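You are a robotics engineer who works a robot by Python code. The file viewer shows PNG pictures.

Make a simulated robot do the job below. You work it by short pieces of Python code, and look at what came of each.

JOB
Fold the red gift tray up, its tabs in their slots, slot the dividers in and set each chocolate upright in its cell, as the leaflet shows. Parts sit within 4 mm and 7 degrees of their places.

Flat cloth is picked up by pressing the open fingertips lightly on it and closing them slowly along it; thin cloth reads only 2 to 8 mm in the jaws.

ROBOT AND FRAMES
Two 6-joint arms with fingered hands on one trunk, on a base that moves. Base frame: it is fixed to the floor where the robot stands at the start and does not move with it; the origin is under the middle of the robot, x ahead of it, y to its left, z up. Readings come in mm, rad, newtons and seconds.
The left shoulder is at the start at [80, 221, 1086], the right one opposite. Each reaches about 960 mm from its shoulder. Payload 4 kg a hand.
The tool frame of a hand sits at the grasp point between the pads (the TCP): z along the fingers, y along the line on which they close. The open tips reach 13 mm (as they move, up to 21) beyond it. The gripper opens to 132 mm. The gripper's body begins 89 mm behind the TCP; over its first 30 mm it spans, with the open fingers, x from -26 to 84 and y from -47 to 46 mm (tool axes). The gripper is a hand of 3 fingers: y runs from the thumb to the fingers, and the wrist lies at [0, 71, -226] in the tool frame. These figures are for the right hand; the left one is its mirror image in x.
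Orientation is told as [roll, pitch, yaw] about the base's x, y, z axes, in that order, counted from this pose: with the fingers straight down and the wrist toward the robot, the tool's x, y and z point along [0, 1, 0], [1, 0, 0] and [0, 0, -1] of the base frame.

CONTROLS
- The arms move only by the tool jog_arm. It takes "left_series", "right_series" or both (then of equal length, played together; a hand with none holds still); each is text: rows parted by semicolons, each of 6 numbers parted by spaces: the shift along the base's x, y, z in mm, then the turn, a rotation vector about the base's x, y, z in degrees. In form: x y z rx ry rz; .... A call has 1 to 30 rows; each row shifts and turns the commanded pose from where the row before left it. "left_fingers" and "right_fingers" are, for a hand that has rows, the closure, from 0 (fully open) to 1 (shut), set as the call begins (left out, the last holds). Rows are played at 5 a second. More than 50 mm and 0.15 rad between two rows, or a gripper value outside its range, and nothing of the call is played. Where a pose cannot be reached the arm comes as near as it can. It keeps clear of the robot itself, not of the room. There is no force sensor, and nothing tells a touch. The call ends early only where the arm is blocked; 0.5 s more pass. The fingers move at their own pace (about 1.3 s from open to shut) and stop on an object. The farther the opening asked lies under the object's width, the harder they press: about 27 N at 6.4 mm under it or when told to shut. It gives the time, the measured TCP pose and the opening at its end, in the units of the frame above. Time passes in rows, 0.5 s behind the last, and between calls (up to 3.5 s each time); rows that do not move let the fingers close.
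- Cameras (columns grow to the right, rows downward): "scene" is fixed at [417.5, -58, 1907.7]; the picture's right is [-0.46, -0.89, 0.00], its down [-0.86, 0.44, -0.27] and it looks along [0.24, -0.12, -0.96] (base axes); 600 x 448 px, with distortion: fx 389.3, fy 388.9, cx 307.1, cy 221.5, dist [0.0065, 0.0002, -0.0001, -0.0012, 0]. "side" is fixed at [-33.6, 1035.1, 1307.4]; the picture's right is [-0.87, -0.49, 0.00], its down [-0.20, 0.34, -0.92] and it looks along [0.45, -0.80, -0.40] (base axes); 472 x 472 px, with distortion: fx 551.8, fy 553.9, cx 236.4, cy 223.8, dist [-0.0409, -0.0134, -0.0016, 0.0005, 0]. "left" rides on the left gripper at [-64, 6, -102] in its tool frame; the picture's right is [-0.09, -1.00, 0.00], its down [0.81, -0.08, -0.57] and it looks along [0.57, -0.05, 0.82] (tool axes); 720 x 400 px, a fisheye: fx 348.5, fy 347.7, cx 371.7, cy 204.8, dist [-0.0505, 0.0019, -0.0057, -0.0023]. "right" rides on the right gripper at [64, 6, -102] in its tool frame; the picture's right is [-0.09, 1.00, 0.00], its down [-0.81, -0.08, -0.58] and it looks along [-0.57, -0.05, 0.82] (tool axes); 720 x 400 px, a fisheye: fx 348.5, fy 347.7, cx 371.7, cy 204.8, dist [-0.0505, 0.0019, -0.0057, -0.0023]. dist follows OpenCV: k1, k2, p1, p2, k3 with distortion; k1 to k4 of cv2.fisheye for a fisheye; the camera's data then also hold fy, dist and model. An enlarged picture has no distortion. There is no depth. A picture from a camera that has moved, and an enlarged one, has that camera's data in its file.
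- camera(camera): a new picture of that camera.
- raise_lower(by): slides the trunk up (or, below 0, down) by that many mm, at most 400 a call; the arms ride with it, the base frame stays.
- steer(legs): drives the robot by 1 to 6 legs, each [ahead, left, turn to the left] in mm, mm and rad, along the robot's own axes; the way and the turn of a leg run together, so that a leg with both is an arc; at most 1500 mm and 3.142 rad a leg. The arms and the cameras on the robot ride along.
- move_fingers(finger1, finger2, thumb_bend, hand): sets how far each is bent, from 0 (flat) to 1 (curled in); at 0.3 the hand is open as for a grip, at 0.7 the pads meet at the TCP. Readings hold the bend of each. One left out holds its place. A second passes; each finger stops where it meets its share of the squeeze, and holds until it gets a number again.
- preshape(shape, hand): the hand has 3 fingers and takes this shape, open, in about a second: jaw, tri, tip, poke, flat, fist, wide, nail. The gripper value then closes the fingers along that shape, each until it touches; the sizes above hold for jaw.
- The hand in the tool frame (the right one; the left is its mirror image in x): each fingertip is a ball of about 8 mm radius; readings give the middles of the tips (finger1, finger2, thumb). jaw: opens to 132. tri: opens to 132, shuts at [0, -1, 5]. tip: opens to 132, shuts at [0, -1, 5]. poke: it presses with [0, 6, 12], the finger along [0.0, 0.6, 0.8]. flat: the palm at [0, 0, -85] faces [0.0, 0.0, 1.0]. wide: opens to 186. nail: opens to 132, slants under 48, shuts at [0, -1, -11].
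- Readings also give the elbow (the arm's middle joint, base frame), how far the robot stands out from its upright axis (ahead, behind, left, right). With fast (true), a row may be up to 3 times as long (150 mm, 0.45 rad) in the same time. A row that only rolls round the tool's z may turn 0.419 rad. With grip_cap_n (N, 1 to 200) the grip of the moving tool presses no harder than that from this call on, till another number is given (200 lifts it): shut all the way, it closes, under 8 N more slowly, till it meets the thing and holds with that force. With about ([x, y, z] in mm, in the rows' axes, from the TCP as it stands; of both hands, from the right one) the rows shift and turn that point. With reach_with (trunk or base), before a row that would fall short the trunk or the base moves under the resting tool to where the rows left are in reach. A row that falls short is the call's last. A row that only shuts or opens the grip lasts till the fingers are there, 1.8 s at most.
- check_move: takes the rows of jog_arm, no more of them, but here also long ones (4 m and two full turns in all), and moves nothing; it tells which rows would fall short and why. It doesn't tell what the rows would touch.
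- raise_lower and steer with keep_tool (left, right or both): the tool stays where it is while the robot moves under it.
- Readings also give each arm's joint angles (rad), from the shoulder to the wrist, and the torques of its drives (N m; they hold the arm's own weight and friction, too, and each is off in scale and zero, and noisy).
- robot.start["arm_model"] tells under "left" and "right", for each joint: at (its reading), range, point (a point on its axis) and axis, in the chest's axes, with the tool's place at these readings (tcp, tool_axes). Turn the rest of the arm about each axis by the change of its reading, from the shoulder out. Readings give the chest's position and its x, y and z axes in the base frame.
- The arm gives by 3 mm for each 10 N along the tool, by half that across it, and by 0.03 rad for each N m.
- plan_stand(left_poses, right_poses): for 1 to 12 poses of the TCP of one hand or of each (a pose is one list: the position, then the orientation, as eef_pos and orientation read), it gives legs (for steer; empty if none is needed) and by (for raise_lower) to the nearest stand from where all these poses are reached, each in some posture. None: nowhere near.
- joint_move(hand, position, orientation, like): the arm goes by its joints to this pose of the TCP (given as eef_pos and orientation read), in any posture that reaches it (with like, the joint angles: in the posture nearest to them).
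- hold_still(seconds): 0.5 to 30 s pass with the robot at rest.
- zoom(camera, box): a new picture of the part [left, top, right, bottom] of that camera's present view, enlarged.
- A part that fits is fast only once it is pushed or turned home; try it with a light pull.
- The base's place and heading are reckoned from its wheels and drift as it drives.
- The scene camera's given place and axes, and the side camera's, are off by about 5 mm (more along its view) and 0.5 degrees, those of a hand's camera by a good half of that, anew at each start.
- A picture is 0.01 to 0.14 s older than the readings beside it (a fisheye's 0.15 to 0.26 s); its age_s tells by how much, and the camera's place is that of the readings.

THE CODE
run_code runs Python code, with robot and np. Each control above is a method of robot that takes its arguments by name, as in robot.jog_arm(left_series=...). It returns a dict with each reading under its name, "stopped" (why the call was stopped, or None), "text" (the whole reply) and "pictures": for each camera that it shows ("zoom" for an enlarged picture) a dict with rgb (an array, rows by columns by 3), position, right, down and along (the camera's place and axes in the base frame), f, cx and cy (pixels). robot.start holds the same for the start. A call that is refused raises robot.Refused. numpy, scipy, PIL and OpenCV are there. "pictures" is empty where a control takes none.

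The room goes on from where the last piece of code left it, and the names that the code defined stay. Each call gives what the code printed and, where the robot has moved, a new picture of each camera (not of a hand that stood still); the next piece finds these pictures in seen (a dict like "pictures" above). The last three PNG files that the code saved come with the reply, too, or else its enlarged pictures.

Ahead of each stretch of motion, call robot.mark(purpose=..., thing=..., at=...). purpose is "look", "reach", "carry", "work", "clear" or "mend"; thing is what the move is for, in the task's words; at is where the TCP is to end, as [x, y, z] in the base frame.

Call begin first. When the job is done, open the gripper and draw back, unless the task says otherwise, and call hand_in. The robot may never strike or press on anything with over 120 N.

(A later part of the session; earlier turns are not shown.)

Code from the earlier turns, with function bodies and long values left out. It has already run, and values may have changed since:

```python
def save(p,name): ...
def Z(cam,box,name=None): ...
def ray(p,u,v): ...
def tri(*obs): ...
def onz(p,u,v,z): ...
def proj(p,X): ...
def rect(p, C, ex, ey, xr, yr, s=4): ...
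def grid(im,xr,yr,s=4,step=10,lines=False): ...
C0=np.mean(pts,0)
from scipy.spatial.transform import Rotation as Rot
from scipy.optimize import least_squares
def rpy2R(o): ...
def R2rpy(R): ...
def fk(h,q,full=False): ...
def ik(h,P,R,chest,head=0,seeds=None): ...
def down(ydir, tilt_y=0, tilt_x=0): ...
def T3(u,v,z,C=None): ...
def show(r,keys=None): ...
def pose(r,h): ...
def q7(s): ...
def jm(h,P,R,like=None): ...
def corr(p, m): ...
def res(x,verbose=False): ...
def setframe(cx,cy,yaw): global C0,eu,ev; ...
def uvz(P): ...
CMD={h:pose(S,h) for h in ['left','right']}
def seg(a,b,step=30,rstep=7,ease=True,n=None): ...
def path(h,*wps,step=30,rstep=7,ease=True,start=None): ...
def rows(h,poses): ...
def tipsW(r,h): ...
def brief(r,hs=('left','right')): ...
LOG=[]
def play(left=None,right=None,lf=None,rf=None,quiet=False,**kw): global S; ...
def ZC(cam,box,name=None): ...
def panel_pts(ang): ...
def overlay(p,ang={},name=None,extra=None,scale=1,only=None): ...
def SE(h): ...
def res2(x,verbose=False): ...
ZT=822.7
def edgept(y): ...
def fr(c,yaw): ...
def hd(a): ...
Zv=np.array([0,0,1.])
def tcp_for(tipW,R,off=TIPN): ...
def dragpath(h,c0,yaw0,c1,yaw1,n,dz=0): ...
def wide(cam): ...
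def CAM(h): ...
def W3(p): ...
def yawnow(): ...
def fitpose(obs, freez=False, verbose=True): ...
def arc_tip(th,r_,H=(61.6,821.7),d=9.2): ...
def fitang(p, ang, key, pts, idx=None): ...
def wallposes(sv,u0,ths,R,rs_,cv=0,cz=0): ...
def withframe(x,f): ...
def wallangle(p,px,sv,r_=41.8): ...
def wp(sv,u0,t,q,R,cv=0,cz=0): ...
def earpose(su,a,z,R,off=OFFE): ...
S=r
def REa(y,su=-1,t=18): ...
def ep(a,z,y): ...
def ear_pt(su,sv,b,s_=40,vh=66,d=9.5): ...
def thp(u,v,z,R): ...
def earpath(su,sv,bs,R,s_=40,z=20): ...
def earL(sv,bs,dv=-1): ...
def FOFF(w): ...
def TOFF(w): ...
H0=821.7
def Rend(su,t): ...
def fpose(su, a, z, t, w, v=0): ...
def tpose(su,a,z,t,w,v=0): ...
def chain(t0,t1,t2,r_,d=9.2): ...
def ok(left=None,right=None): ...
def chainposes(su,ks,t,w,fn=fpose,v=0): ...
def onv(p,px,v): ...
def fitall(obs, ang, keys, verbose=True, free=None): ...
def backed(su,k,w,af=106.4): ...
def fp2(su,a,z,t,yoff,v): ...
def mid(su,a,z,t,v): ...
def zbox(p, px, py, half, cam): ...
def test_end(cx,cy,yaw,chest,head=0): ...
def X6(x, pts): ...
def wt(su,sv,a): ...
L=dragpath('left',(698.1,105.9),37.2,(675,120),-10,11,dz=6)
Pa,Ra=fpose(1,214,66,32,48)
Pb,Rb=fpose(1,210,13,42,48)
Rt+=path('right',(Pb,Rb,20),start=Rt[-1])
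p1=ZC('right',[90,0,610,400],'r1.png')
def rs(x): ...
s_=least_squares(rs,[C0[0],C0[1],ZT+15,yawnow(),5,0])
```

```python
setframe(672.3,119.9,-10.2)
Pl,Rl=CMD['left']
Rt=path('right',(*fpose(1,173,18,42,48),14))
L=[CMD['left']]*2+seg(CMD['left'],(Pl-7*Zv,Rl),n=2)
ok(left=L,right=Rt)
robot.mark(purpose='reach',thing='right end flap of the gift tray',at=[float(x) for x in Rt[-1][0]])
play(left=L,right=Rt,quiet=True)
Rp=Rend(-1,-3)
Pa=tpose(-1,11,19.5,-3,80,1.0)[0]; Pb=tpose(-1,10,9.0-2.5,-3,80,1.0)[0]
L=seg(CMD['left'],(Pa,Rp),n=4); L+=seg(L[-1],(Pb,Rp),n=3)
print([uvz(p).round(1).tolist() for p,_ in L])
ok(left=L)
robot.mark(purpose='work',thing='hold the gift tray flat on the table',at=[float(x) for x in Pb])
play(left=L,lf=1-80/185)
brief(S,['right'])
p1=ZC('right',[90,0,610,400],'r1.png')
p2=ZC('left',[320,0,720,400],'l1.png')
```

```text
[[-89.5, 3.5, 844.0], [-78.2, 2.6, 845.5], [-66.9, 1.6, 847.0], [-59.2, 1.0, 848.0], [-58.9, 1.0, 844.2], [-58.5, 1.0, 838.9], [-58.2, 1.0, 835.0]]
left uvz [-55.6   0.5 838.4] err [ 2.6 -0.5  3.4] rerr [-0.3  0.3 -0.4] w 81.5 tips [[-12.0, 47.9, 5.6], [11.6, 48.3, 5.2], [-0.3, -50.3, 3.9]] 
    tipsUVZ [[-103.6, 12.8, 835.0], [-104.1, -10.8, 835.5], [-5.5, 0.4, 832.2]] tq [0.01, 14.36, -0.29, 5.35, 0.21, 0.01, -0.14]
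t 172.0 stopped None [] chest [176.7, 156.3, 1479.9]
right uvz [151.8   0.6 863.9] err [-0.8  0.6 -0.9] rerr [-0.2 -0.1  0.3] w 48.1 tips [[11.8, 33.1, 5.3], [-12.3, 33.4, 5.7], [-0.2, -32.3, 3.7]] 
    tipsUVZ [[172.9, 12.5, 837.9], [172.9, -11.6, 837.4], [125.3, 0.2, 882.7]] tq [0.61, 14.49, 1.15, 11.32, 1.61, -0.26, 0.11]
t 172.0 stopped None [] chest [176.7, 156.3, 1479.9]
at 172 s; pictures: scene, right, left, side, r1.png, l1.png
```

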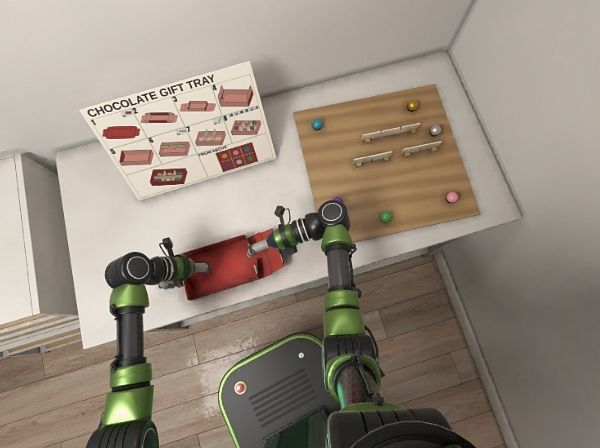

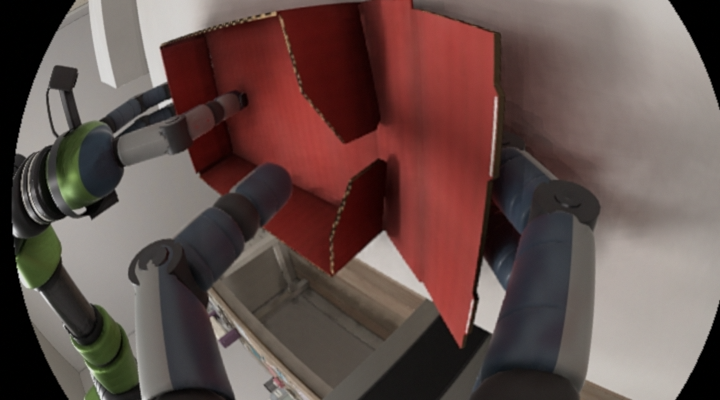

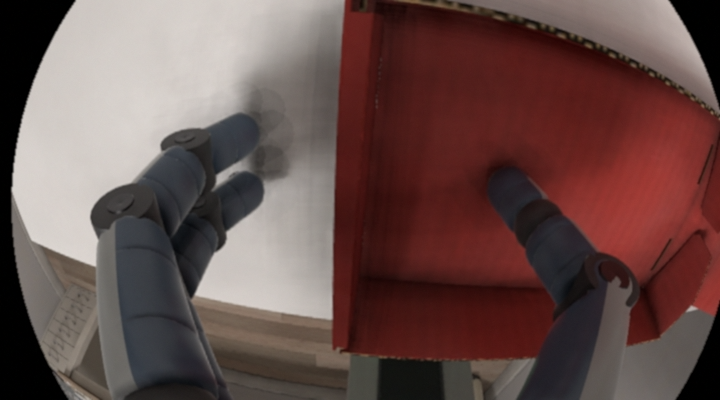

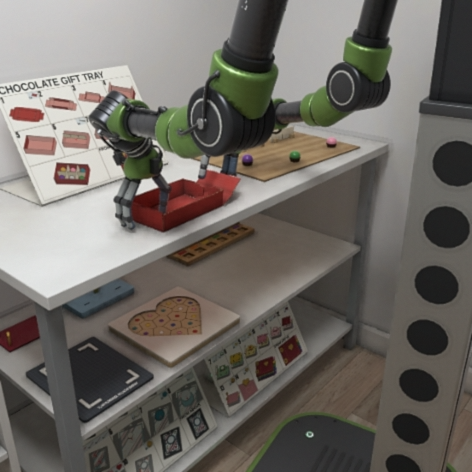

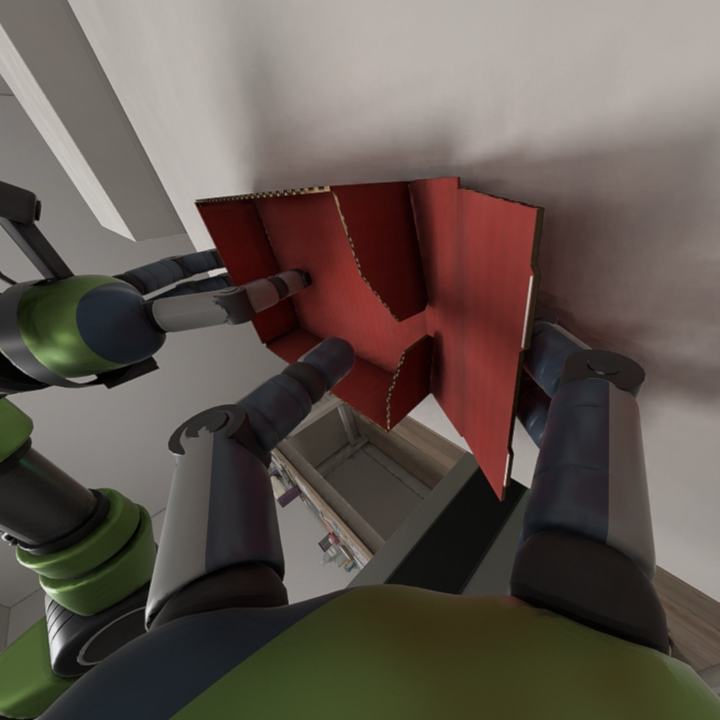

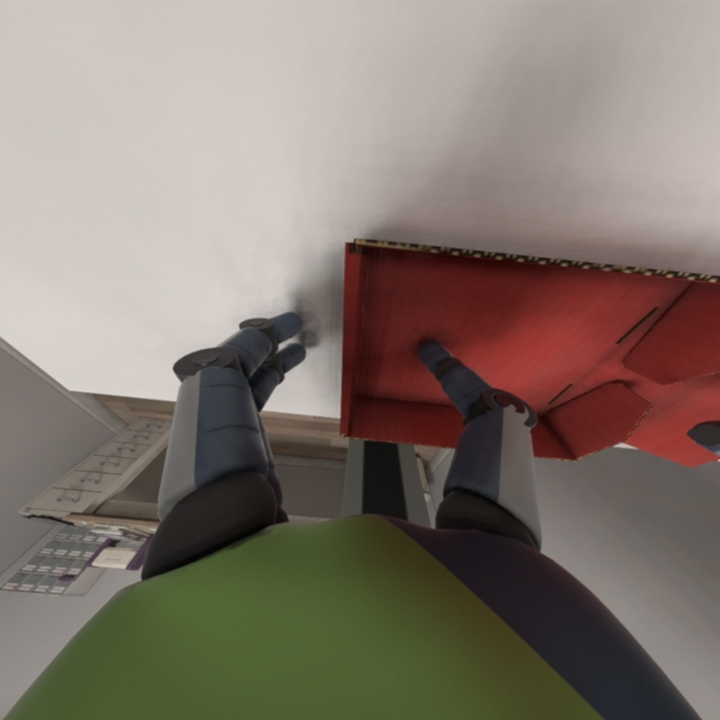

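```python
def endpts(t0,t1,t2,su=1):
    a=np.radians([t0,t0+t1,t0+t1+t2]); p=np.array([96.4,0.]); o=[]
    for an,l in zip(a,(42.4,4.6,40.4)): p=p+l*np.array([np.cos(an),np.sin(an)]); o.append(p*[su,1])
    return o
def rs(x):
    e=endpts(x[6],x[7]/2,x[7]/2)
    A=[[-97.4,62.2,42.4],wt(1,1,x[8]),wt(1,-1,x[9]),[e[0][0],62.2,e[0][1]],[e[2][0],56.1,e[2][1]],[e[2][0],-56.1,e[2][1]],[96.4,-62.2,0]]
    a=[(196,201),(332,187),(388,430),(458,177),(543,208),(502,500),(431,393)]
    B=[[-97.4,62.2,42.4],[-97.4,-62.2,42.4],[91.85,45.5,0],[91.85,19.7,0],[91.85,-19.7,0],[91.85,-45.5,0],wt(1,-1,x[9])]
    b=[(346,243),(341,435),(658,308),(615,343),(571,385),(549,403),(578,459)]
    return np.r_[(proj(p1,X6(x,A))-np.array(a)).ravel(),(proj(p2,X6(x,B))-np.array(b)).ravel(),x[5]]
s_=least_squares(rs,[C0[0],C0[1],ZT,yawnow(),1,0,20,0,90,88]); print(s_.x.round(1),s_.fun.round(1))
print([uvz(q).round(1) for q in X6(s_.x,[[-96.4,0,0],[96.4,0,0]])])
```

```text
[666.5  90.5 823.4  -9.9   1.   -0.2  25.7   4.4  87.3  85.8] [ 0.1  1.7  0.4 -0.1 -0.2  0.1  0.1  1.2 -0.7  0.2  1.1 -0.9  1.6  1.9 -0.5 -1.2 -1.1 -0.1 -1.  -1.7  1.8 -0.4  0.7 -1.6  0.3  0.6  0.4  0.8 -0.2]
[array([-66.4,  -1. , 821.7]), array([126.4,   0. , 825.2])]
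at 172 s; pictures: none, as the robot has not moved
```

```python
setframe(666.5,90.5,-9.9)
brief(S)
print(S['left_bend'],S['right_bend'])
dat=[(r['left_bend'],r['left_fingertips']) for a,r in LOG if r.get('left_shape')=='wide']+[(r['right_bend'],r['right_fingertips']) for a,r in LOG if r.get('right_shape')=='wide']
seenb=set()
for b,t in dat:
    if b[0] not in seenb: seenb.add(b[0]); print(b,t)
for a,r in LOG[-24:]:
    print({k:(v if not isinstance(v,str) else len(v.split(';'))) for k,v in a.items()},r['clock'])
```

```text
left uvz [-85.5   1.4 838.4] err [ 2.6 -0.5  3.4] rerr [-0.3  0.3 -0.4] w 81.5 tips [[-12.0, 47.9, 5.6], [11.6, 48.3, 5.2], [-0.3, -50.3, 3.9]] 
    tipsUVZ [[-133.5, 14.0, 835.0], [-134.1, -9.6, 835.5], [-35.5, 1.1, 832.2]] tq [0.01, 14.36, -0.29, 5.35, 0.21, 0.01, -0.14]
right uvz [121.8   0.5 863.9] err [-0.8  0.6 -0.9] rerr [-0.2 -0.1  0.3] w 48.1 tips [[11.8, 33.1, 5.3], [-12.3, 33.4, 5.7], [-0.2, -32.3, 3.7]] 
    tipsUVZ [[143.0, 12.3, 837.9], [142.9, -11.8, 837.4], [95.3, 0.2, 882.7]] tq [0.61, 14.49, 1.15, 11.32, 1.61, -0.26, 0.11]
t 172.0 stopped None [] chest [176.7, 156.3, 1479.9]
[0.46, 0.46, 0.45] [0.55, 0.55, 0.56]
[0.67, 0.68, 0.67] [[-12.2, 13.2, 4.7], [12.8, 11.7, 4.7], [0.0, -12.5, 4.4]]
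[0.66, 0.66, 0.67] [[-12.6, 13.4, 6.0], [13.1, 14.2, 4.8], [0.0, -14.1, 4.4]]
[0.44, 0.44, 0.44] [[-12.4, 50.3, 5.7], [12.6, 49.7, 6.5], [0.0, -52.1, 4.4]]
[0.38, 0.38, 0.38] [[-12.2, 60.8, 5.3], [12.0, 62.0, 5.6], [-0.3, -61.6, 4.6]]
[0.55, 0.55, 0.56] [[-11.8, 32.4, 5.7], [12.1, 32.1, 6.0], [0.6, -32.9, 4.0]]
[0.56, 0.55, 0.56] [[-11.9, 32.8, 4.7], [12.5, 31.2, 5.3], [0.6, -32.9, 4.0]]
[0.6, 0.6, 0.59] [[-11.4, 23.9, 4.9], [12.4, 25.4, 5.1], [0.0, -26.8, 4.0]]
[0.61, 0.61, 0.59] [[-12.2, 22.3, 6.1], [12.0, 21.7, 5.5], [-0.4, -30.2, 6.1]]
[0.69, 0.69, 0.65] [[-12.3, 11.3, 3.9], [11.4, 11.4, 4.8], [-0.3, -15.8, 3.9]]
[0.71, 0.71, 0.66] [[-11.8, 7.6, 3.2], [11.8, 7.3, 3.9], [0.2, -10.3, 1.1]]
[0.7, 0.7, 0.68] [[-12.6, 6.9, 5.4], [12.1, 8.3, 3.6], [-0.1, -10.4, 1.6]]
[0.46, 0.46, 0.45] [[-12.0, 47.9, 5.6], [11.6, 48.3, 5.2], [-0.3, -50.3, 3.9]]
[0.02, 0.02, 0.07] [[11.6, 102.3, -13.1], [-11.7, 102.0, -12.5], [-0.5, -103.0, -14.4]]
[0.58, 0.69, 0.57] [[12.1, 28.2, 4.5], [-12.1, 9.7, 5.0], [-0.2, -30.3, 3.0]]
[0.57, 0.56, 0.56] [[12.0, 30.5, 5.8], [-12.5, 30.0, 5.3], [0.6, -32.1, 3.9]]
[0.59, 0.59, 0.59] [[11.7, 27.3, 5.6], [-12.4, 26.5, 5.0], [-0.2, -28.2, 3.7]]
[0.53, 0.53, 0.53] [[11.7, 35.9, 4.9], [-11.7, 36.4, 5.4], [0.1, -36.4, 4.0]]
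[0.52, 0.52, 0.52] [[11.9, 37.1, 4.9], [-12.4, 37.3, 4.5], [0.4, -38.2, 3.9]]
[0.08, 0.08, 0.3] [[11.8, 97.3, -8.9], [-12.5, 96.3, -9.2], [-0.2, -98.6, -10.8]]
[0.25, 0.24, 0.31] [[11.5, 79.0, 1.6], [-12.3, 81.0, 0.8], [-0.1, -80.9, 1.6]]
[0.32, 0.32, 0.32] [[11.2, 70.9, 5.9], [-12.3, 70.7, 6.0], [0.2, -71.1, 5.5]]
[0.22, 0.22, 0.3] [[12.4, 82.5, 0.3], [-11.8, 82.2, 0.3], [-0.5, -85.2, -1.4]]
{'left_series': 9} 128.3
{'left_series': 6} 130.1
{'left_series': 14, 'left_fingers': 0.7405405405405405} 132.1
{'left_series': 6} 133.9
{'left_series': 8} 136.1
{'left_series': 5, 'left_fingers': 0.8162162162162162} 137.6
{'left_series': 6} 139.2
{'right_series': 5} 140.6
{'right_series': 14, 'right_fingers': 0.048648648648648596} 143.8
{'right_series': 6} 145.6
{'grip_cap_n': 8, 'right_series': 1, 'right_fingers': 0.3189189189189189} 146.8
{'grip_cap_n': 8, 'right_series': 5, 'right_fingers': 0.38378378378378375} 148.8
{'left_series': 9, 'right_series': 9} 151.0
{'left_series': 8} 153.1
{'left_series': 5, 'left_fingers': 0.845945945945946} 154.7
{'grip_cap_n': 14, 'left_series': 5, 'left_fingers': 0.9297297297297298} 157.0
{'grip_cap_n': 27, 'left_series': 4, 'left_fingers': 1.0} 158.5
{'grip_cap_n': 7, 'left_series': 5, 'left_fingers': 1.0} 160.1
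{'grip_cap_n': 27, 'left_series': 6, 'left_fingers': 1.0} 161.7
{'left_series': 3, 'left_fingers': 0.8378378378378378} 163.6
{'grip_cap_n': 27, 'left_series': 7, 'left_fingers': 1.0, 'right_series': 7, 'right_fingers': 0.18918918918918914} 165.5
{'left_series': 14, 'right_series': 14, 'right_fingers': 0.7405405405405405} 168.8
{'left_series': 4, 'right_series': 4} 170.1
{'left_series': 7, 'left_fingers': 0.5675675675675675} 172.0
at 172 s; pictures: none, as the robot has not moved
```

```python
robot.mark(purpose='work',thing='right end wall of the gift tray',at=[float(x) for x in fpose(1,*chain(92,20,20,25),42,48)[0]])
r=robot.move_fingers(finger1=0.612,finger2=0.612,hand='left'); print(r['left_fingertips'],r['left_bend'])
ks=[(36,1,1,8),(46,3,3,14),(57,5,5,19),(68,7,7,22),(79,9,9,24),(88,11,11,25),(92,15,15,25),(92,20,20,25)]
Rt=chainposes(1,ks,42,48)
Pl,Rl=CMD['left']; L=[(Pl-2*Zv,Rl)]
Rt=[CMD['right']]+Rt
ok(left=L,right=Rt)
play(left=L,right=Rt)
p1=ZC('right',[90,0,610,400],'r1.png')
p2=ZC('left',[320,0,720,400],'l1.png')
```

```text
[[-12.2, 22.9, 5.0], [12.4, 22.2, 4.9], [-0.3, -50.7, 3.9]] [0.61, 0.61, 0.45]
left uvz [-85.    2.4 838. ] err [3.2 0.5 5. ] rerr [-0.8  0.3 -0.3] w 58.8 tips [[-12.2, 22.9, 5.0], [12.4, 22.2, 4.9], [1.1, -50.4, 3.9]] 
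    tipsUVZ [[-107.9, 14.8, 833.8], [-107.5, -9.8, 834.0], [-34.8, 0.8, 832.2]] tq [-0.89, 12.32, -0.17, 4.18, -0.03, -0.08, -0.14]
right uvz [ 62.9   2.1 918.2] err [-0.   2.1 -0. ] rerr [-0.3 -0.1  0.1] w 47.5 tips [[11.5, 32.4, 5.8], [-11.5, 32.0, 5.8], [-0.2, -32.3, 3.7]] 
    tipsUVZ [[83.2, 13.7, 892.3], [82.9, -9.3, 892.5], [36.3, 1.9, 936.9]] tq [-0.12, 11.22, 1.25, 10.69, 1.51, 0.0, 0.12]
t 175.4 stopped None [] chest [177.3, 157.5, 1479.5]
at 175 s; pictures: scene, right, left, side, r1.png, l1.png
```

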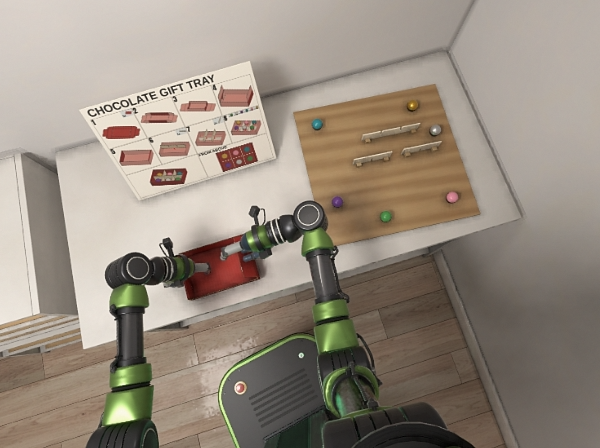

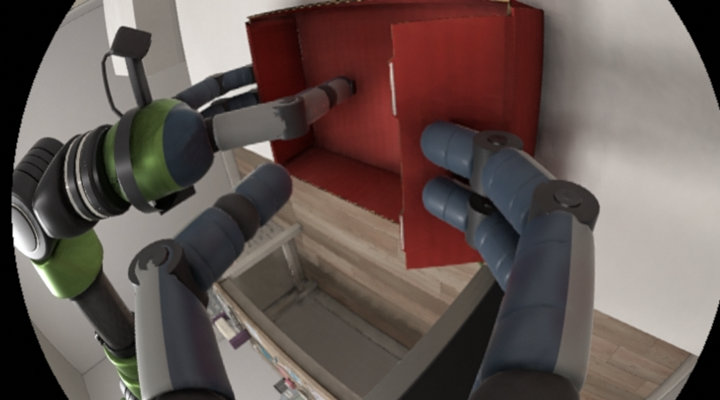

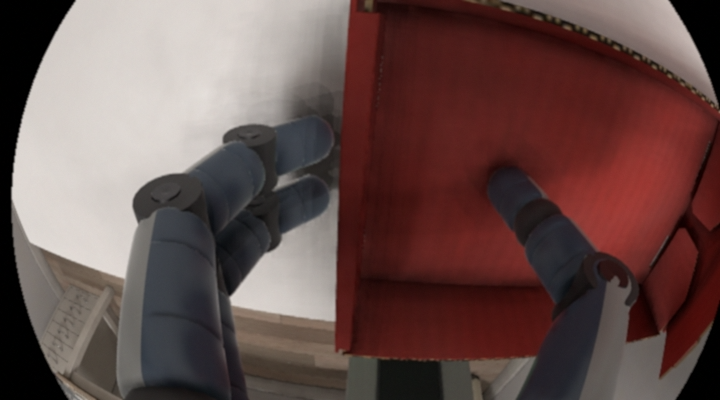

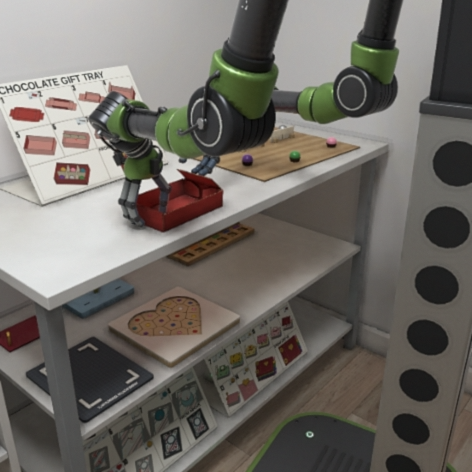

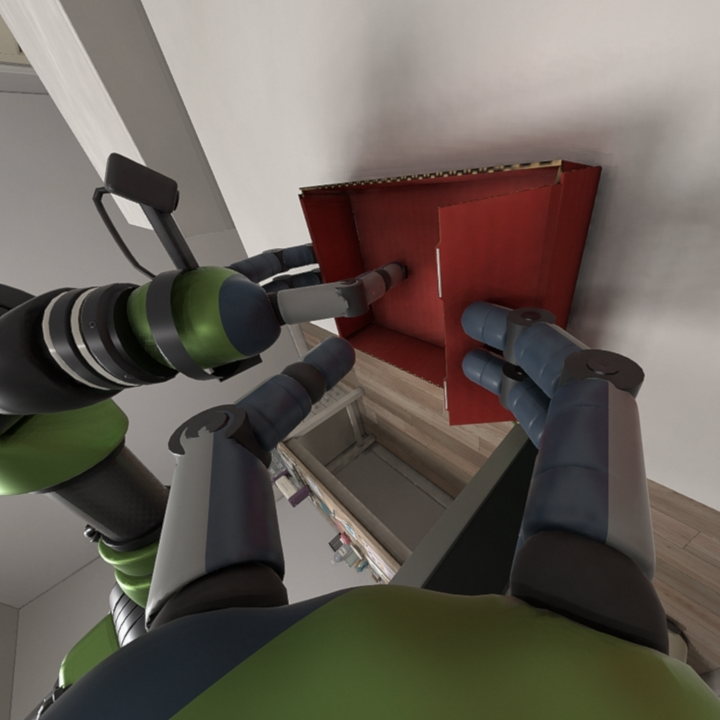

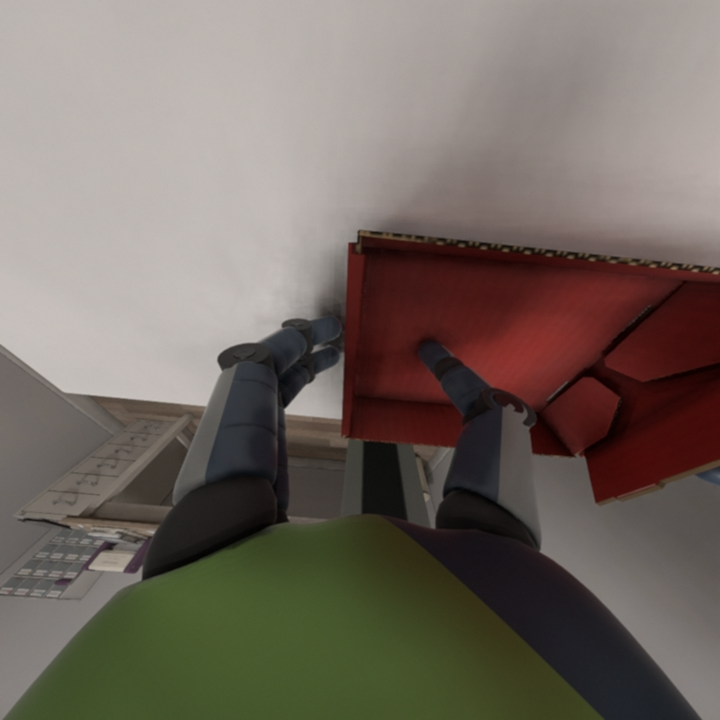

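```python
p3=ZC('right',[380,0,560,180],'r2.png')
p4=ZC('left',[560,90,720,390],'l2.png')
p5=Z('scene',[170,215,290,315],'s1.png')
```

```text
at 175 s; pictures: r2.png, l2.png, s1.png
```

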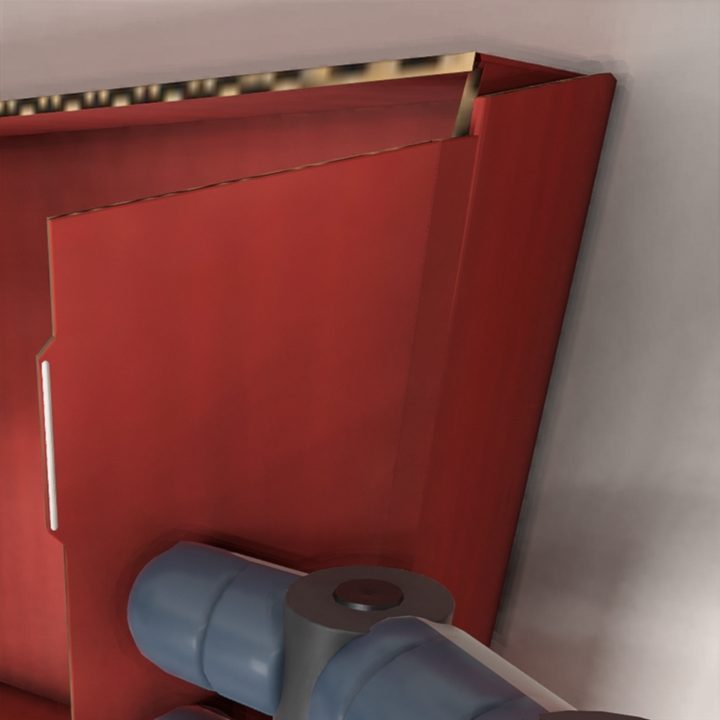

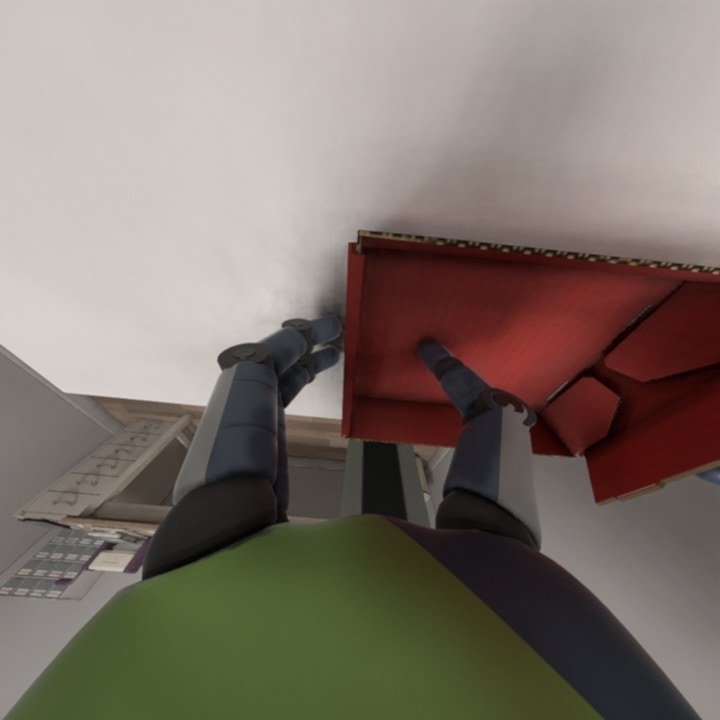

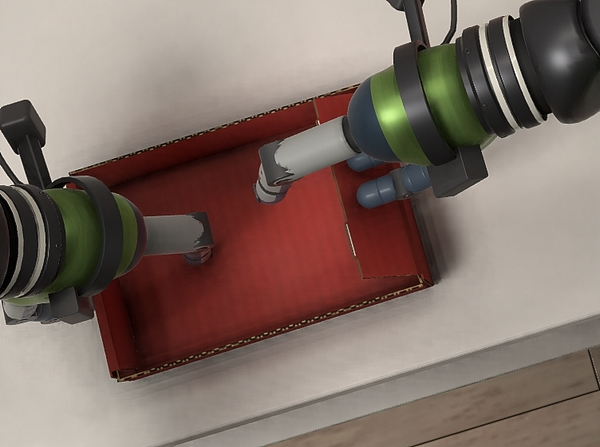

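```python
def rs(x):
    e=endpts(x[6],x[7]/2,x[7]/2)
    A=[[-97.4,62.2,42.4],[e[2][0],-56.1,e[2][1]]]
    a=[(299,195),(450,424)]
    A3=[wt(1,1,x[8]),[97.4,62.2,0],[e[0][0],62.2,e[0][1]],[e[2][0],56.1,e[2][1]]]
    a3=[(476,60),(614,74),(477,98),(48,217)]
    B=[[-97.4,62.2,42.4],[-97.4,-62.2,42.4],wt(1,-1,x[9]),wt(-1,1,x[8]),[e[2][0],-56.1,e[2][1]]]
    b=[(349,243),(342,436),(578,455),(359,233),(596,502)]
    return np.r_[(proj(p1,X6(x,A))-np.array(a)).ravel(),(proj(p3,X6(x,A3))-np.array(a3)).ravel()/3,(proj(p2,X6(x,B))-np.array(b)).ravel(),x[5]*3,x[4]*3,(x[2]-ZT)]
s_=least_squares(rs,[C0[0],C0[1],ZT,yawnow(),0,0,95,40,85,85]); print(s_.x.round(1),s_.fun.round(1))
print([uvz(q).round(1) for q in X6(s_.x,[[-96.4,0,0],[96.4,0,0]])])
```

```text
[665.4  91.1 822.3 -10.5   0.3   0.4  91.4  43.2  84.5  94. ] [-0.9 -3.8 -0.9 -0.8  1.9 -0.6  3.9 -1.9  1.1  0.4  0.9  0.3 -2.8  1.8 -3.3  1.  -0.  -0.  -2.5  0.9 -3.1  5.2  1.3  1.  -0.4]
[array([-96.8,  -0.2, 821.7]), array([ 96. ,  -2.1, 822.8])]
at 175 s; pictures: none, as the robot has not moved
```

```python
setframe(665.8,90.8,-10.3)
Rt=chainposes(1,[(88,12,12,25),(76,7,7,26),(62,4,4,28)],42,48)
Rt+=[tpose(1,118,104,41,42),tpose(1,142,101,39,37),tpose(1,163,93,37,34),tpose(1,175,80,35,34),tpose(1,176,68,35,34)]
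print([uvz(p).round(0).tolist() for p,_ in Rt])
ok(right=Rt)
robot.mark(purpose='reach',thing='inner flap of the right end, from behind with the thumb',at=[float(x) for x in Rt[-1][0]])
play(right=Rt,rf=1-34/185)
p1=ZC('right',[90,0,610,400],'r1.png')
p2=ZC('left',[320,0,720,400],'l1.png')
```

```text
[[76.0, -0.0, 920.0], [96.0, 0.0, 919.0], [116.0, 0.0, 912.0], [143.0, 0.0, 910.0], [166.0, 0.0, 909.0], [186.0, 0.0, 903.0], [198.0, 0.0, 891.0], [199.0, 0.0, 879.0]]
right uvz [197.6   0.5 878.7] err [-1.8  0.5  0.1] rerr [ 0.1 -0.   0.1] w 33.6 tips [[12.0, 24.6, 4.8], [-11.8, 24.8, 5.0], [-0.9, -25.6, 3.8]] 
    tipsUVZ [[214.9, 12.6, 860.6], [215.0, -11.2, 860.4], [174.5, -0.4, 890.3]] tq [0.46, 13.89, 1.3, 11.14, 1.06, 0.06, 0.05]
t 177.7 stopped None [] chest [177.4, 157.3, 1479.5]
at 178 s; pictures: scene, right, side, r1.png, l1.png
```

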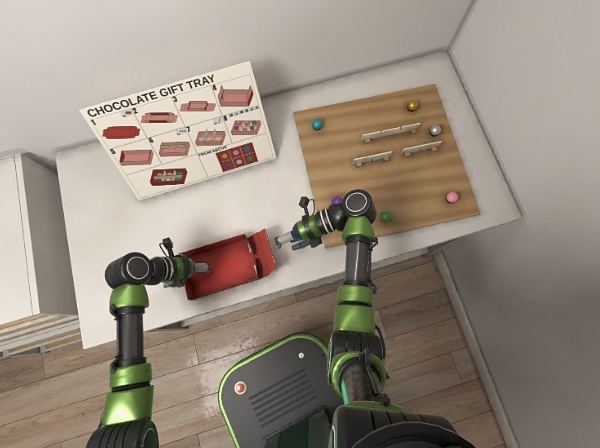

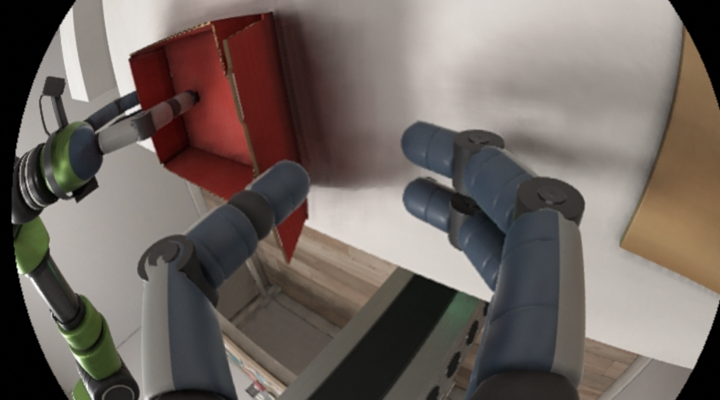

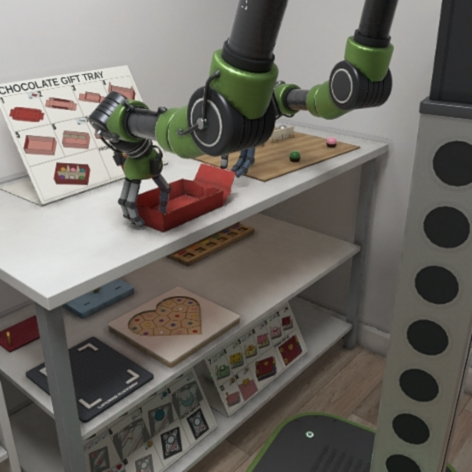

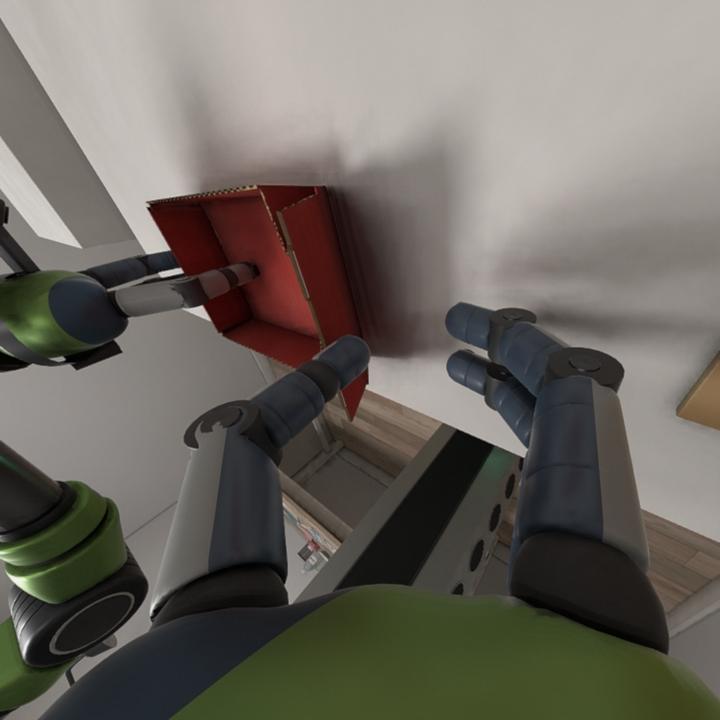

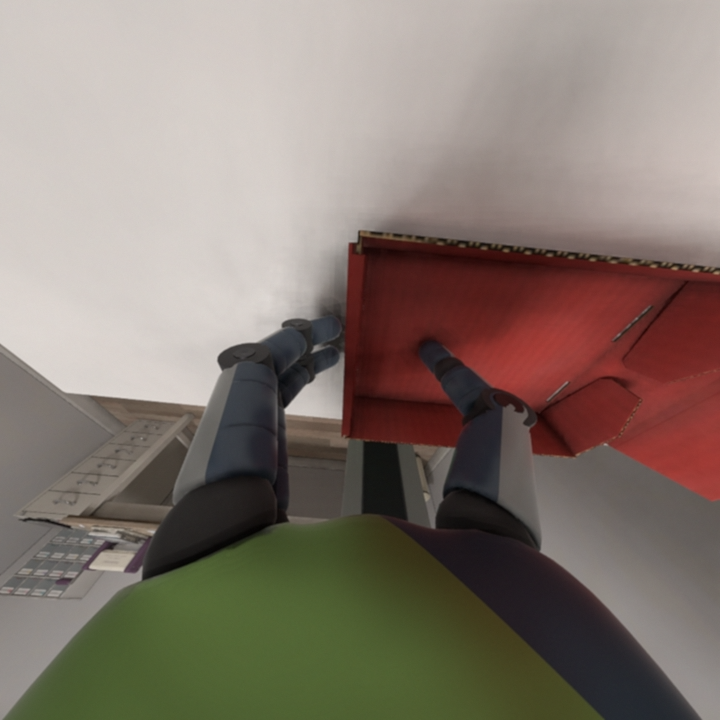

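```python
print('F',[wallangle(p2,px,1) for px in [(362,234),(500,248),(700,268)]],[wallangle(p1,px,1) for px in [(150,203),(258,186)]])
print('N',[wallangle(p2,px,-1) for px in [(352,439),(575,456)]],[wallangle(p1,px,-1) for px in [(224,336),(290,367)]])
def rs(x):
    e=endpts(x[6],x[7]/2,x[7]/2)
    A=[[-97.4,62.2,42.4],[e[2][0],-56.1,e[2][1]],[e[2][0],56.1,e[2][1]],wt(1,1,x[8]),[97.4,62.2,0]]
    a=[(148,208),(352,420),(276,213),(258,186),(326,186)]
    B=[[-97.4,62.2,42.4],[-97.4,-62.2,42.4],wt(1,-1,x[9]),wt(-1,1,x[8]),[91.85,45.5,0],[91.85,19.7,0],[91.85,-19.7,0],[91.85,-45.5,0]]
    b=[(349,243),(342,436),(575,456),(359,233),(651,306),(613,341),(568,382),(546,401)]
    return np.r_[(proj(p1,X6(x,A))-np.array(a)).ravel(),(proj(p2,X6(x,B))-np.array(b)).ravel(),x[5]*3,x[4]*3,(x[2]-ZT)]
s_=least_squares(rs,[C0[0],C0[1],ZT,yawnow(),0,0,50,4,85,85]); print(s_.x.round(1),s_.fun.round(1))
print(endpts(s_.x[6],s_.x[7]/2,s_.x[7]/2))
p3=ZC('left',[300,0,440,140],'l2.png')
```

```text
F [(84.9, -93), (84.3, -45), (83.1, 28)] [(88.0, -80), (84.7, 97)]
N [(86.6, -88), (91.3, 91)] [(87.1, -81), (85.4, 44)]
[665.8  89.6 820.7 -10.1   0.4   0.4  37.6  28.7  84.5  87.2] [-2.3 -2.9 -2.4  0.9  1.4 -0.9 -0.6 -1.  -0.8 -1.8  0.7  1.7 -0.7 -0.8 -0.2 -0.3  0.7  0.8 -0.   1.  -1.2  1.3 -0.2 -0.1 -0.2  0.7  1.1  1.2 -2. ]
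[array([129.97,  25.9 ]), array([132.8 ,  29.52]), array([149.  ,  66.53])]
at 178 s; pictures: l2.png
```

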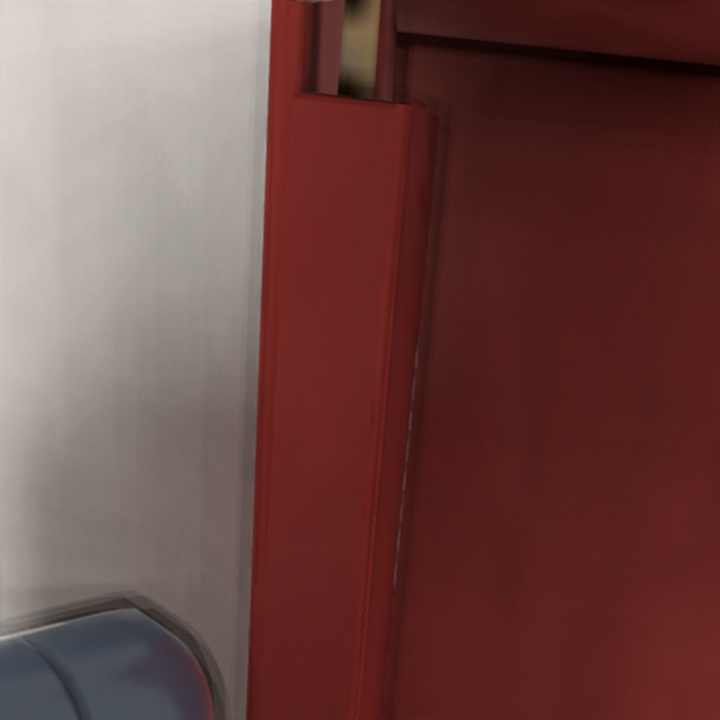

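```python
setframe(665.8,90.2,-10.2)
ks=[(38,14,14,31),(48,15,15,31),(58,16,16,31),(68,17,17,31),(78,18,18,31),(87,20,20,31),(91,24,24,31),(90.5,30,30,31),(90.5,37,37,31),(90.5,44,44,31),(90.5,51,51,31),(90.5,58,58,31)]
ts=[35,35,35,35,35,35,33,30,25,19,13.5,11]
Rt=[tpose(1,167,59,35,30)]+chainposes(1,ks,ts,30,fn=tpose)
for P,R in Rt: print((uvz(P+R@TOFF(30))-[0,0,H0]).round(1),(uvz(P+R@FOFF(30))-[0,0,H0]).round(1))
ok(right=Rt)
robot.mark(purpose='work',thing='right end wall and inner flap of the gift tray',at=[float(x) for x in Rt[-1][0]])
play(right=Rt,rf=1-30/185)
p1=ZC('right',[90,0,610,400],'r1.png')
p2=ZC('left',[540,90,720,270],'l1.png')
p3=Z('scene',[170,215,290,315],'s1.png')
```

```text
[167.  -0.  59.] [204.7  -0.   31.8]
[153.7  -0.   54.3] [191.3  -0.   27.1]
[142.3   0.   64. ] [180.   -0.   36.8]
[129.3  -0.   71.4] [167.   -0.   44.1]
[115.2  -0.   76.1] [152.9  -0.   48.9]
[100.5  -0.   78.1] [138.2  -0.   50.9]
[86. -0. 77.] [123.7  -0.   49.8]
[76.4 -0.  73.8] [115.    0.   47.9]
[71.2 -0.  69.6] [111.2  -0.   45.8]
[65.8  0.  63.2] [107.7   0.   42.9]
[62.1 -0.  55.7] [105.8  -0.   39.9]
[60.2  0.  47.5] [105.2  -0.   36. ]
[60.3  0.  39.2] [105.8   0.   29.6]
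right uvz [ 83.9  -0.8 861.9] err [-0.3 -0.8  1.3] rerr [0.1 0.2 0.3] w 30.7 tips [[12.1, 22.8, 4.5], [-11.5, 23.1, 4.6], [0.9, -25.0, 4.2]] 
    tipsUVZ [[105.3, 11.4, 853.1], [105.7, -12.2, 853.0], [58.5, 0.0, 862.6]] tq [0.28, 10.08, 1.04, 9.73, 1.01, 0.24, 0.06]
t 180.8 stopped None [] chest [177.1, 157.5, 1479.5]
at 181 s; pictures: scene, right, side, r1.png, l1.png, s1.png
```

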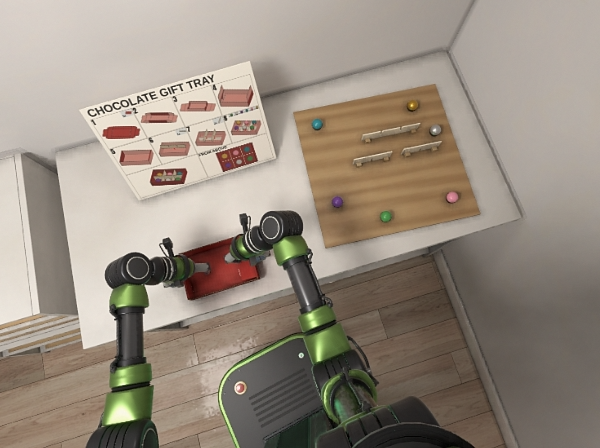

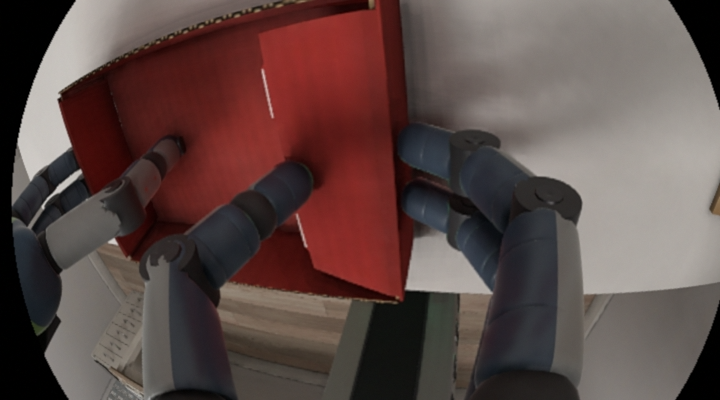

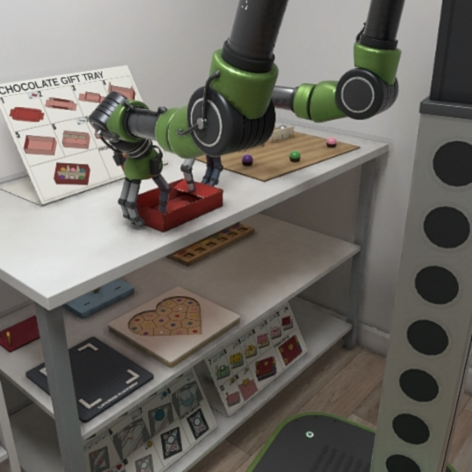

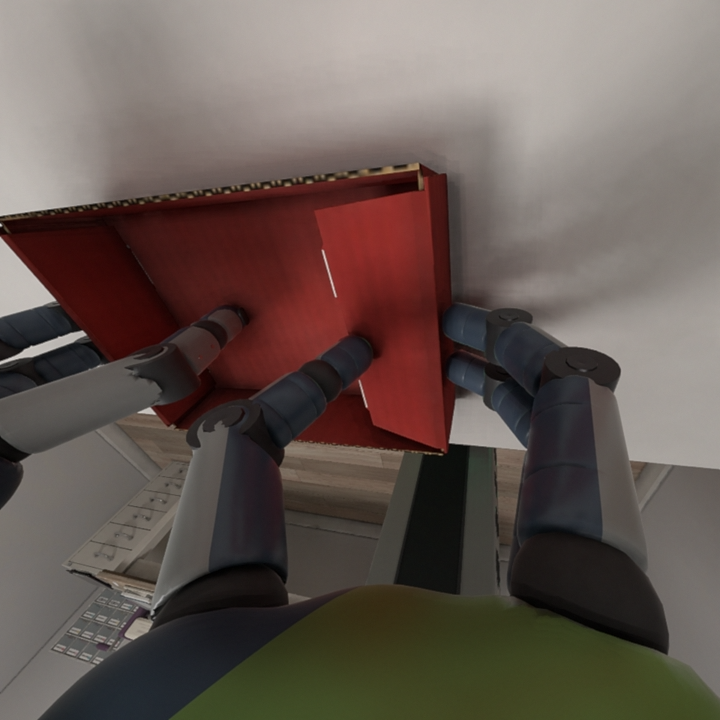

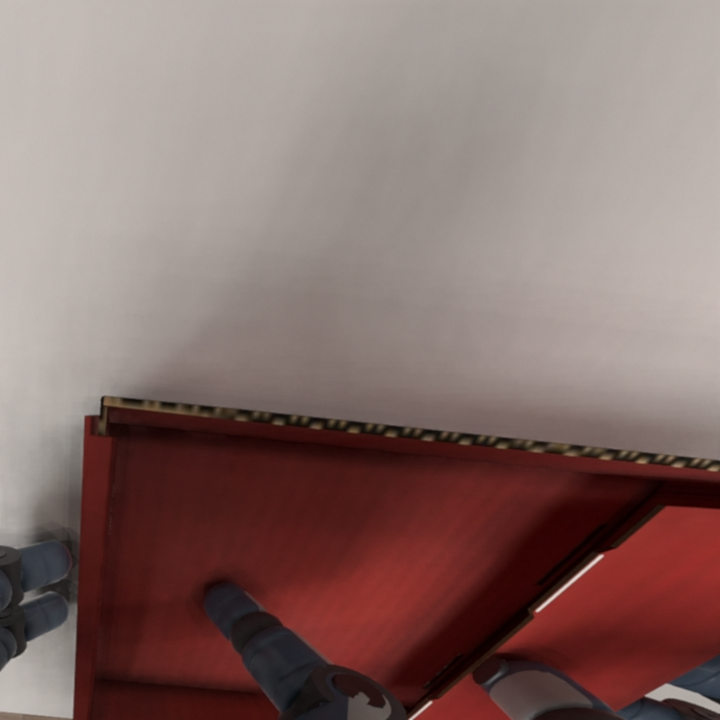

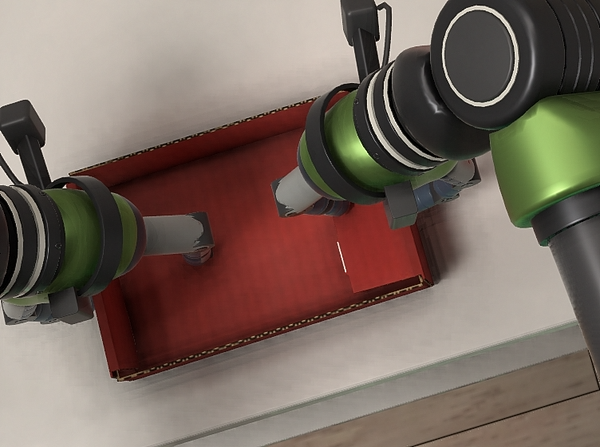

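```python
Rt=[fp2(1,105.6,27,9,20,0),fp2(1,105.6,23,6.5,19,0),fp2(1,105.6,20,4,18.5,0),fp2(1,105.6,18,3,18.5,0)]
for P,R in Rt: print((uvz(P+R@TOFF(21))-[0,0,H0]).round(1),(uvz(P+R@FOFF(21))-[0,0,H0]).round(1))
ok(right=Rt)
play(right=Rt,rf=1-20/185,grip_cap_n=14)
p1=ZC('right',[90,0,610,400],'r1.png')
p2=ZC('left',[620,110,720,300],'l1.png')
```

```text
[67.3 -0.  34.3] [104.2   0.   27.7]
[68.   0.  28.5] [105.2   0.   23.6]
[68.3  0.  23.8] [105.6   0.   20.5]
[68.2  0.  21.2] [105.6   0.   18.5]
right uvz [ 90.5  -0.2 848.8] err [ 3.  -0.2  2.6] rerr [-0.1 -0.2  0.2] w 18.3 tips [[12.0, 15.3, 2.5], [-11.9, 15.1, 3.9], [0.4, -12.8, 2.0]] 
    tipsUVZ [[105.6, 11.9, 845.6], [105.4, -12.0, 844.1], [77.6, 0.2, 847.5]] tq [-0.75, 10.38, 0.96, 8.69, 1.45, 0.32, 0.07]
t 182.3 stopped None [] chest [175.5, 157.2, 1480.0]
at 183 s; pictures: scene, right, side, r1.png, l1.png
```

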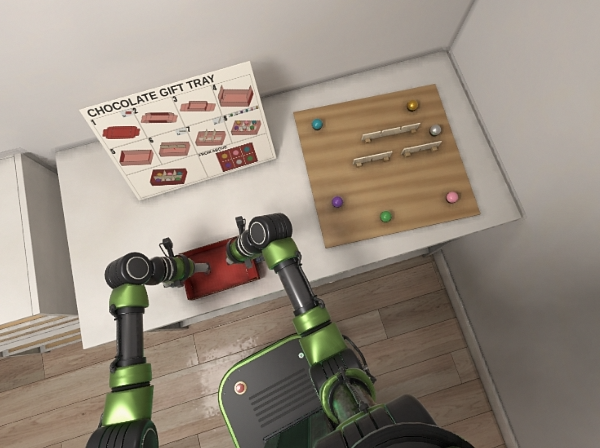

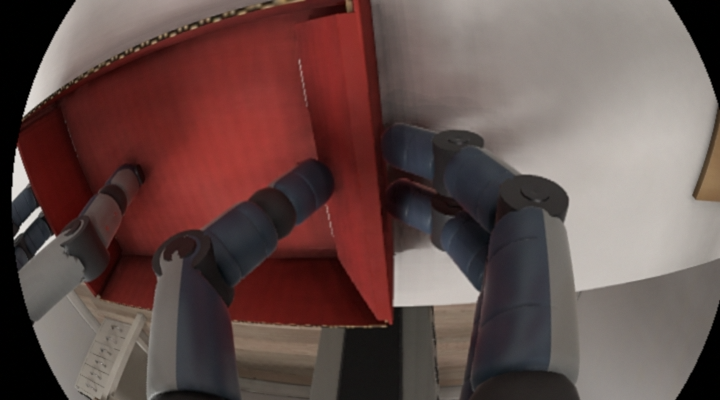

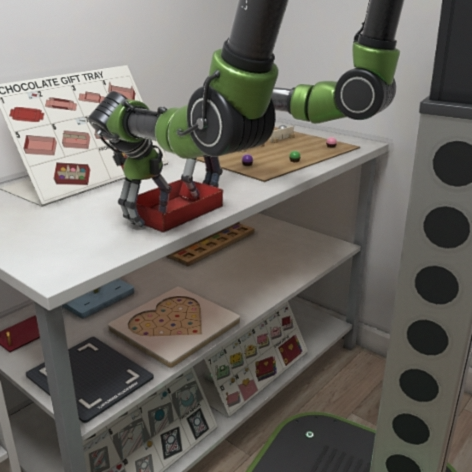

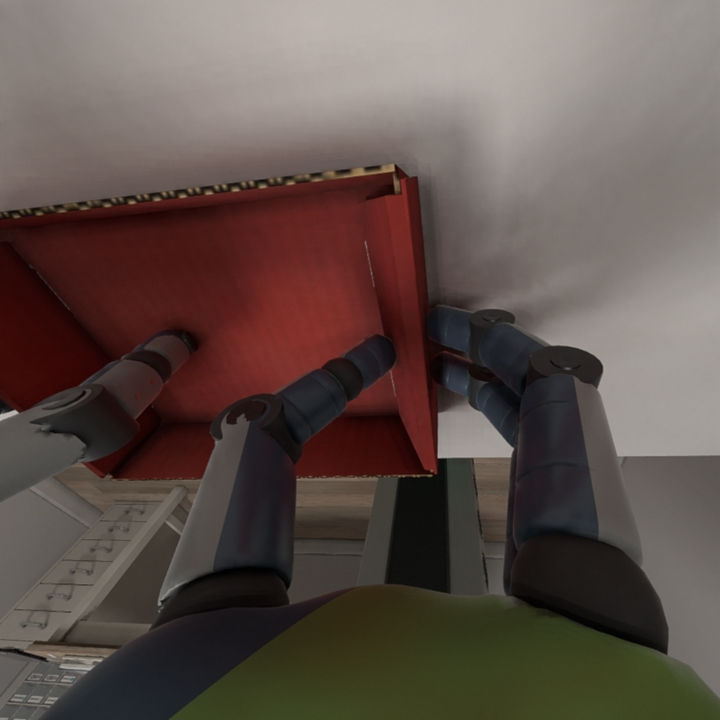

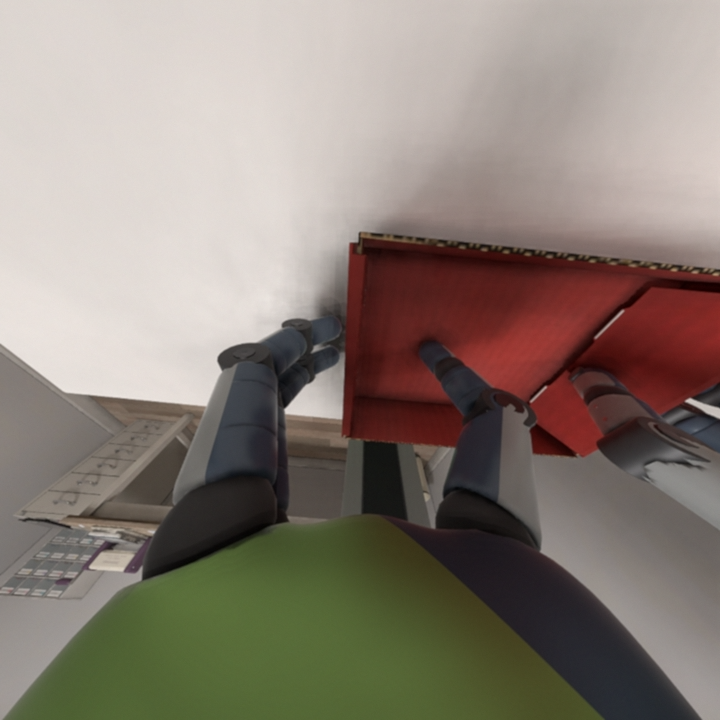

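```python
Rt=seg(CMD['right'],mid(1,91,10.5,-5,0),n=4)+[mid(1,91,10.5,-5,0)]
ok(right=Rt)
play(right=Rt,rf=1.0,grip_cap_n=7)
Rt=seg(CMD['right'],mid(1,93,13.5,12,0),n=5)+[mid(1,93,13.5,12,0)]
ok(right=Rt)
play(right=Rt,rf=1.0,grip_cap_n=27)
p1=ZC('right',[90,0,610,400],'r1.png')
p2=ZC('left',[640,130,720,210],'l1.png')
p3=ZC('left',[610,200,690,280],'l2.png')
```

```text
right uvz [ 88.8  -0.7 841.7] err [-1.8 -0.7  5.2] rerr [0.1 0.1 0.2] w 16.7 tips [[11.9, 15.0, 4.2], [-12.0, 15.0, 5.9], [-0.2, -13.3, 1.6]] 
    tipsUVZ [[104.1, 11.3, 838.8], [104.3, -12.6, 837.1], [75.7, -0.9, 839.0]] tq [0.38, 10.25, 1.06, 6.93, -0.18, 0.7, -0.22]
t 184.2 stopped None [] chest [175.1, 158.4, 1480.4]
right uvz [ 94.3   0.2 839.5] err [0.4 0.2 0.1] rerr [-0.   0.1  0.1] w 13.1 tips [[12.3, 8.6, 2.0], [-12.0, 9.4, 3.0], [-0.2, -8.5, 0.8]] 
    tipsUVZ [[102.2, 12.5, 835.7], [102.8, -11.8, 834.6], [85.8, -0.0, 840.5]] tq [0.36, 12.16, 1.21, 10.44, 1.59, 0.45, -0.06]
t 185.6 stopped None [] chest [176.5, 156.2, 1479.4]
at 186 s; pictures: scene, right, side, r1.png, l1.png, l2.png
```

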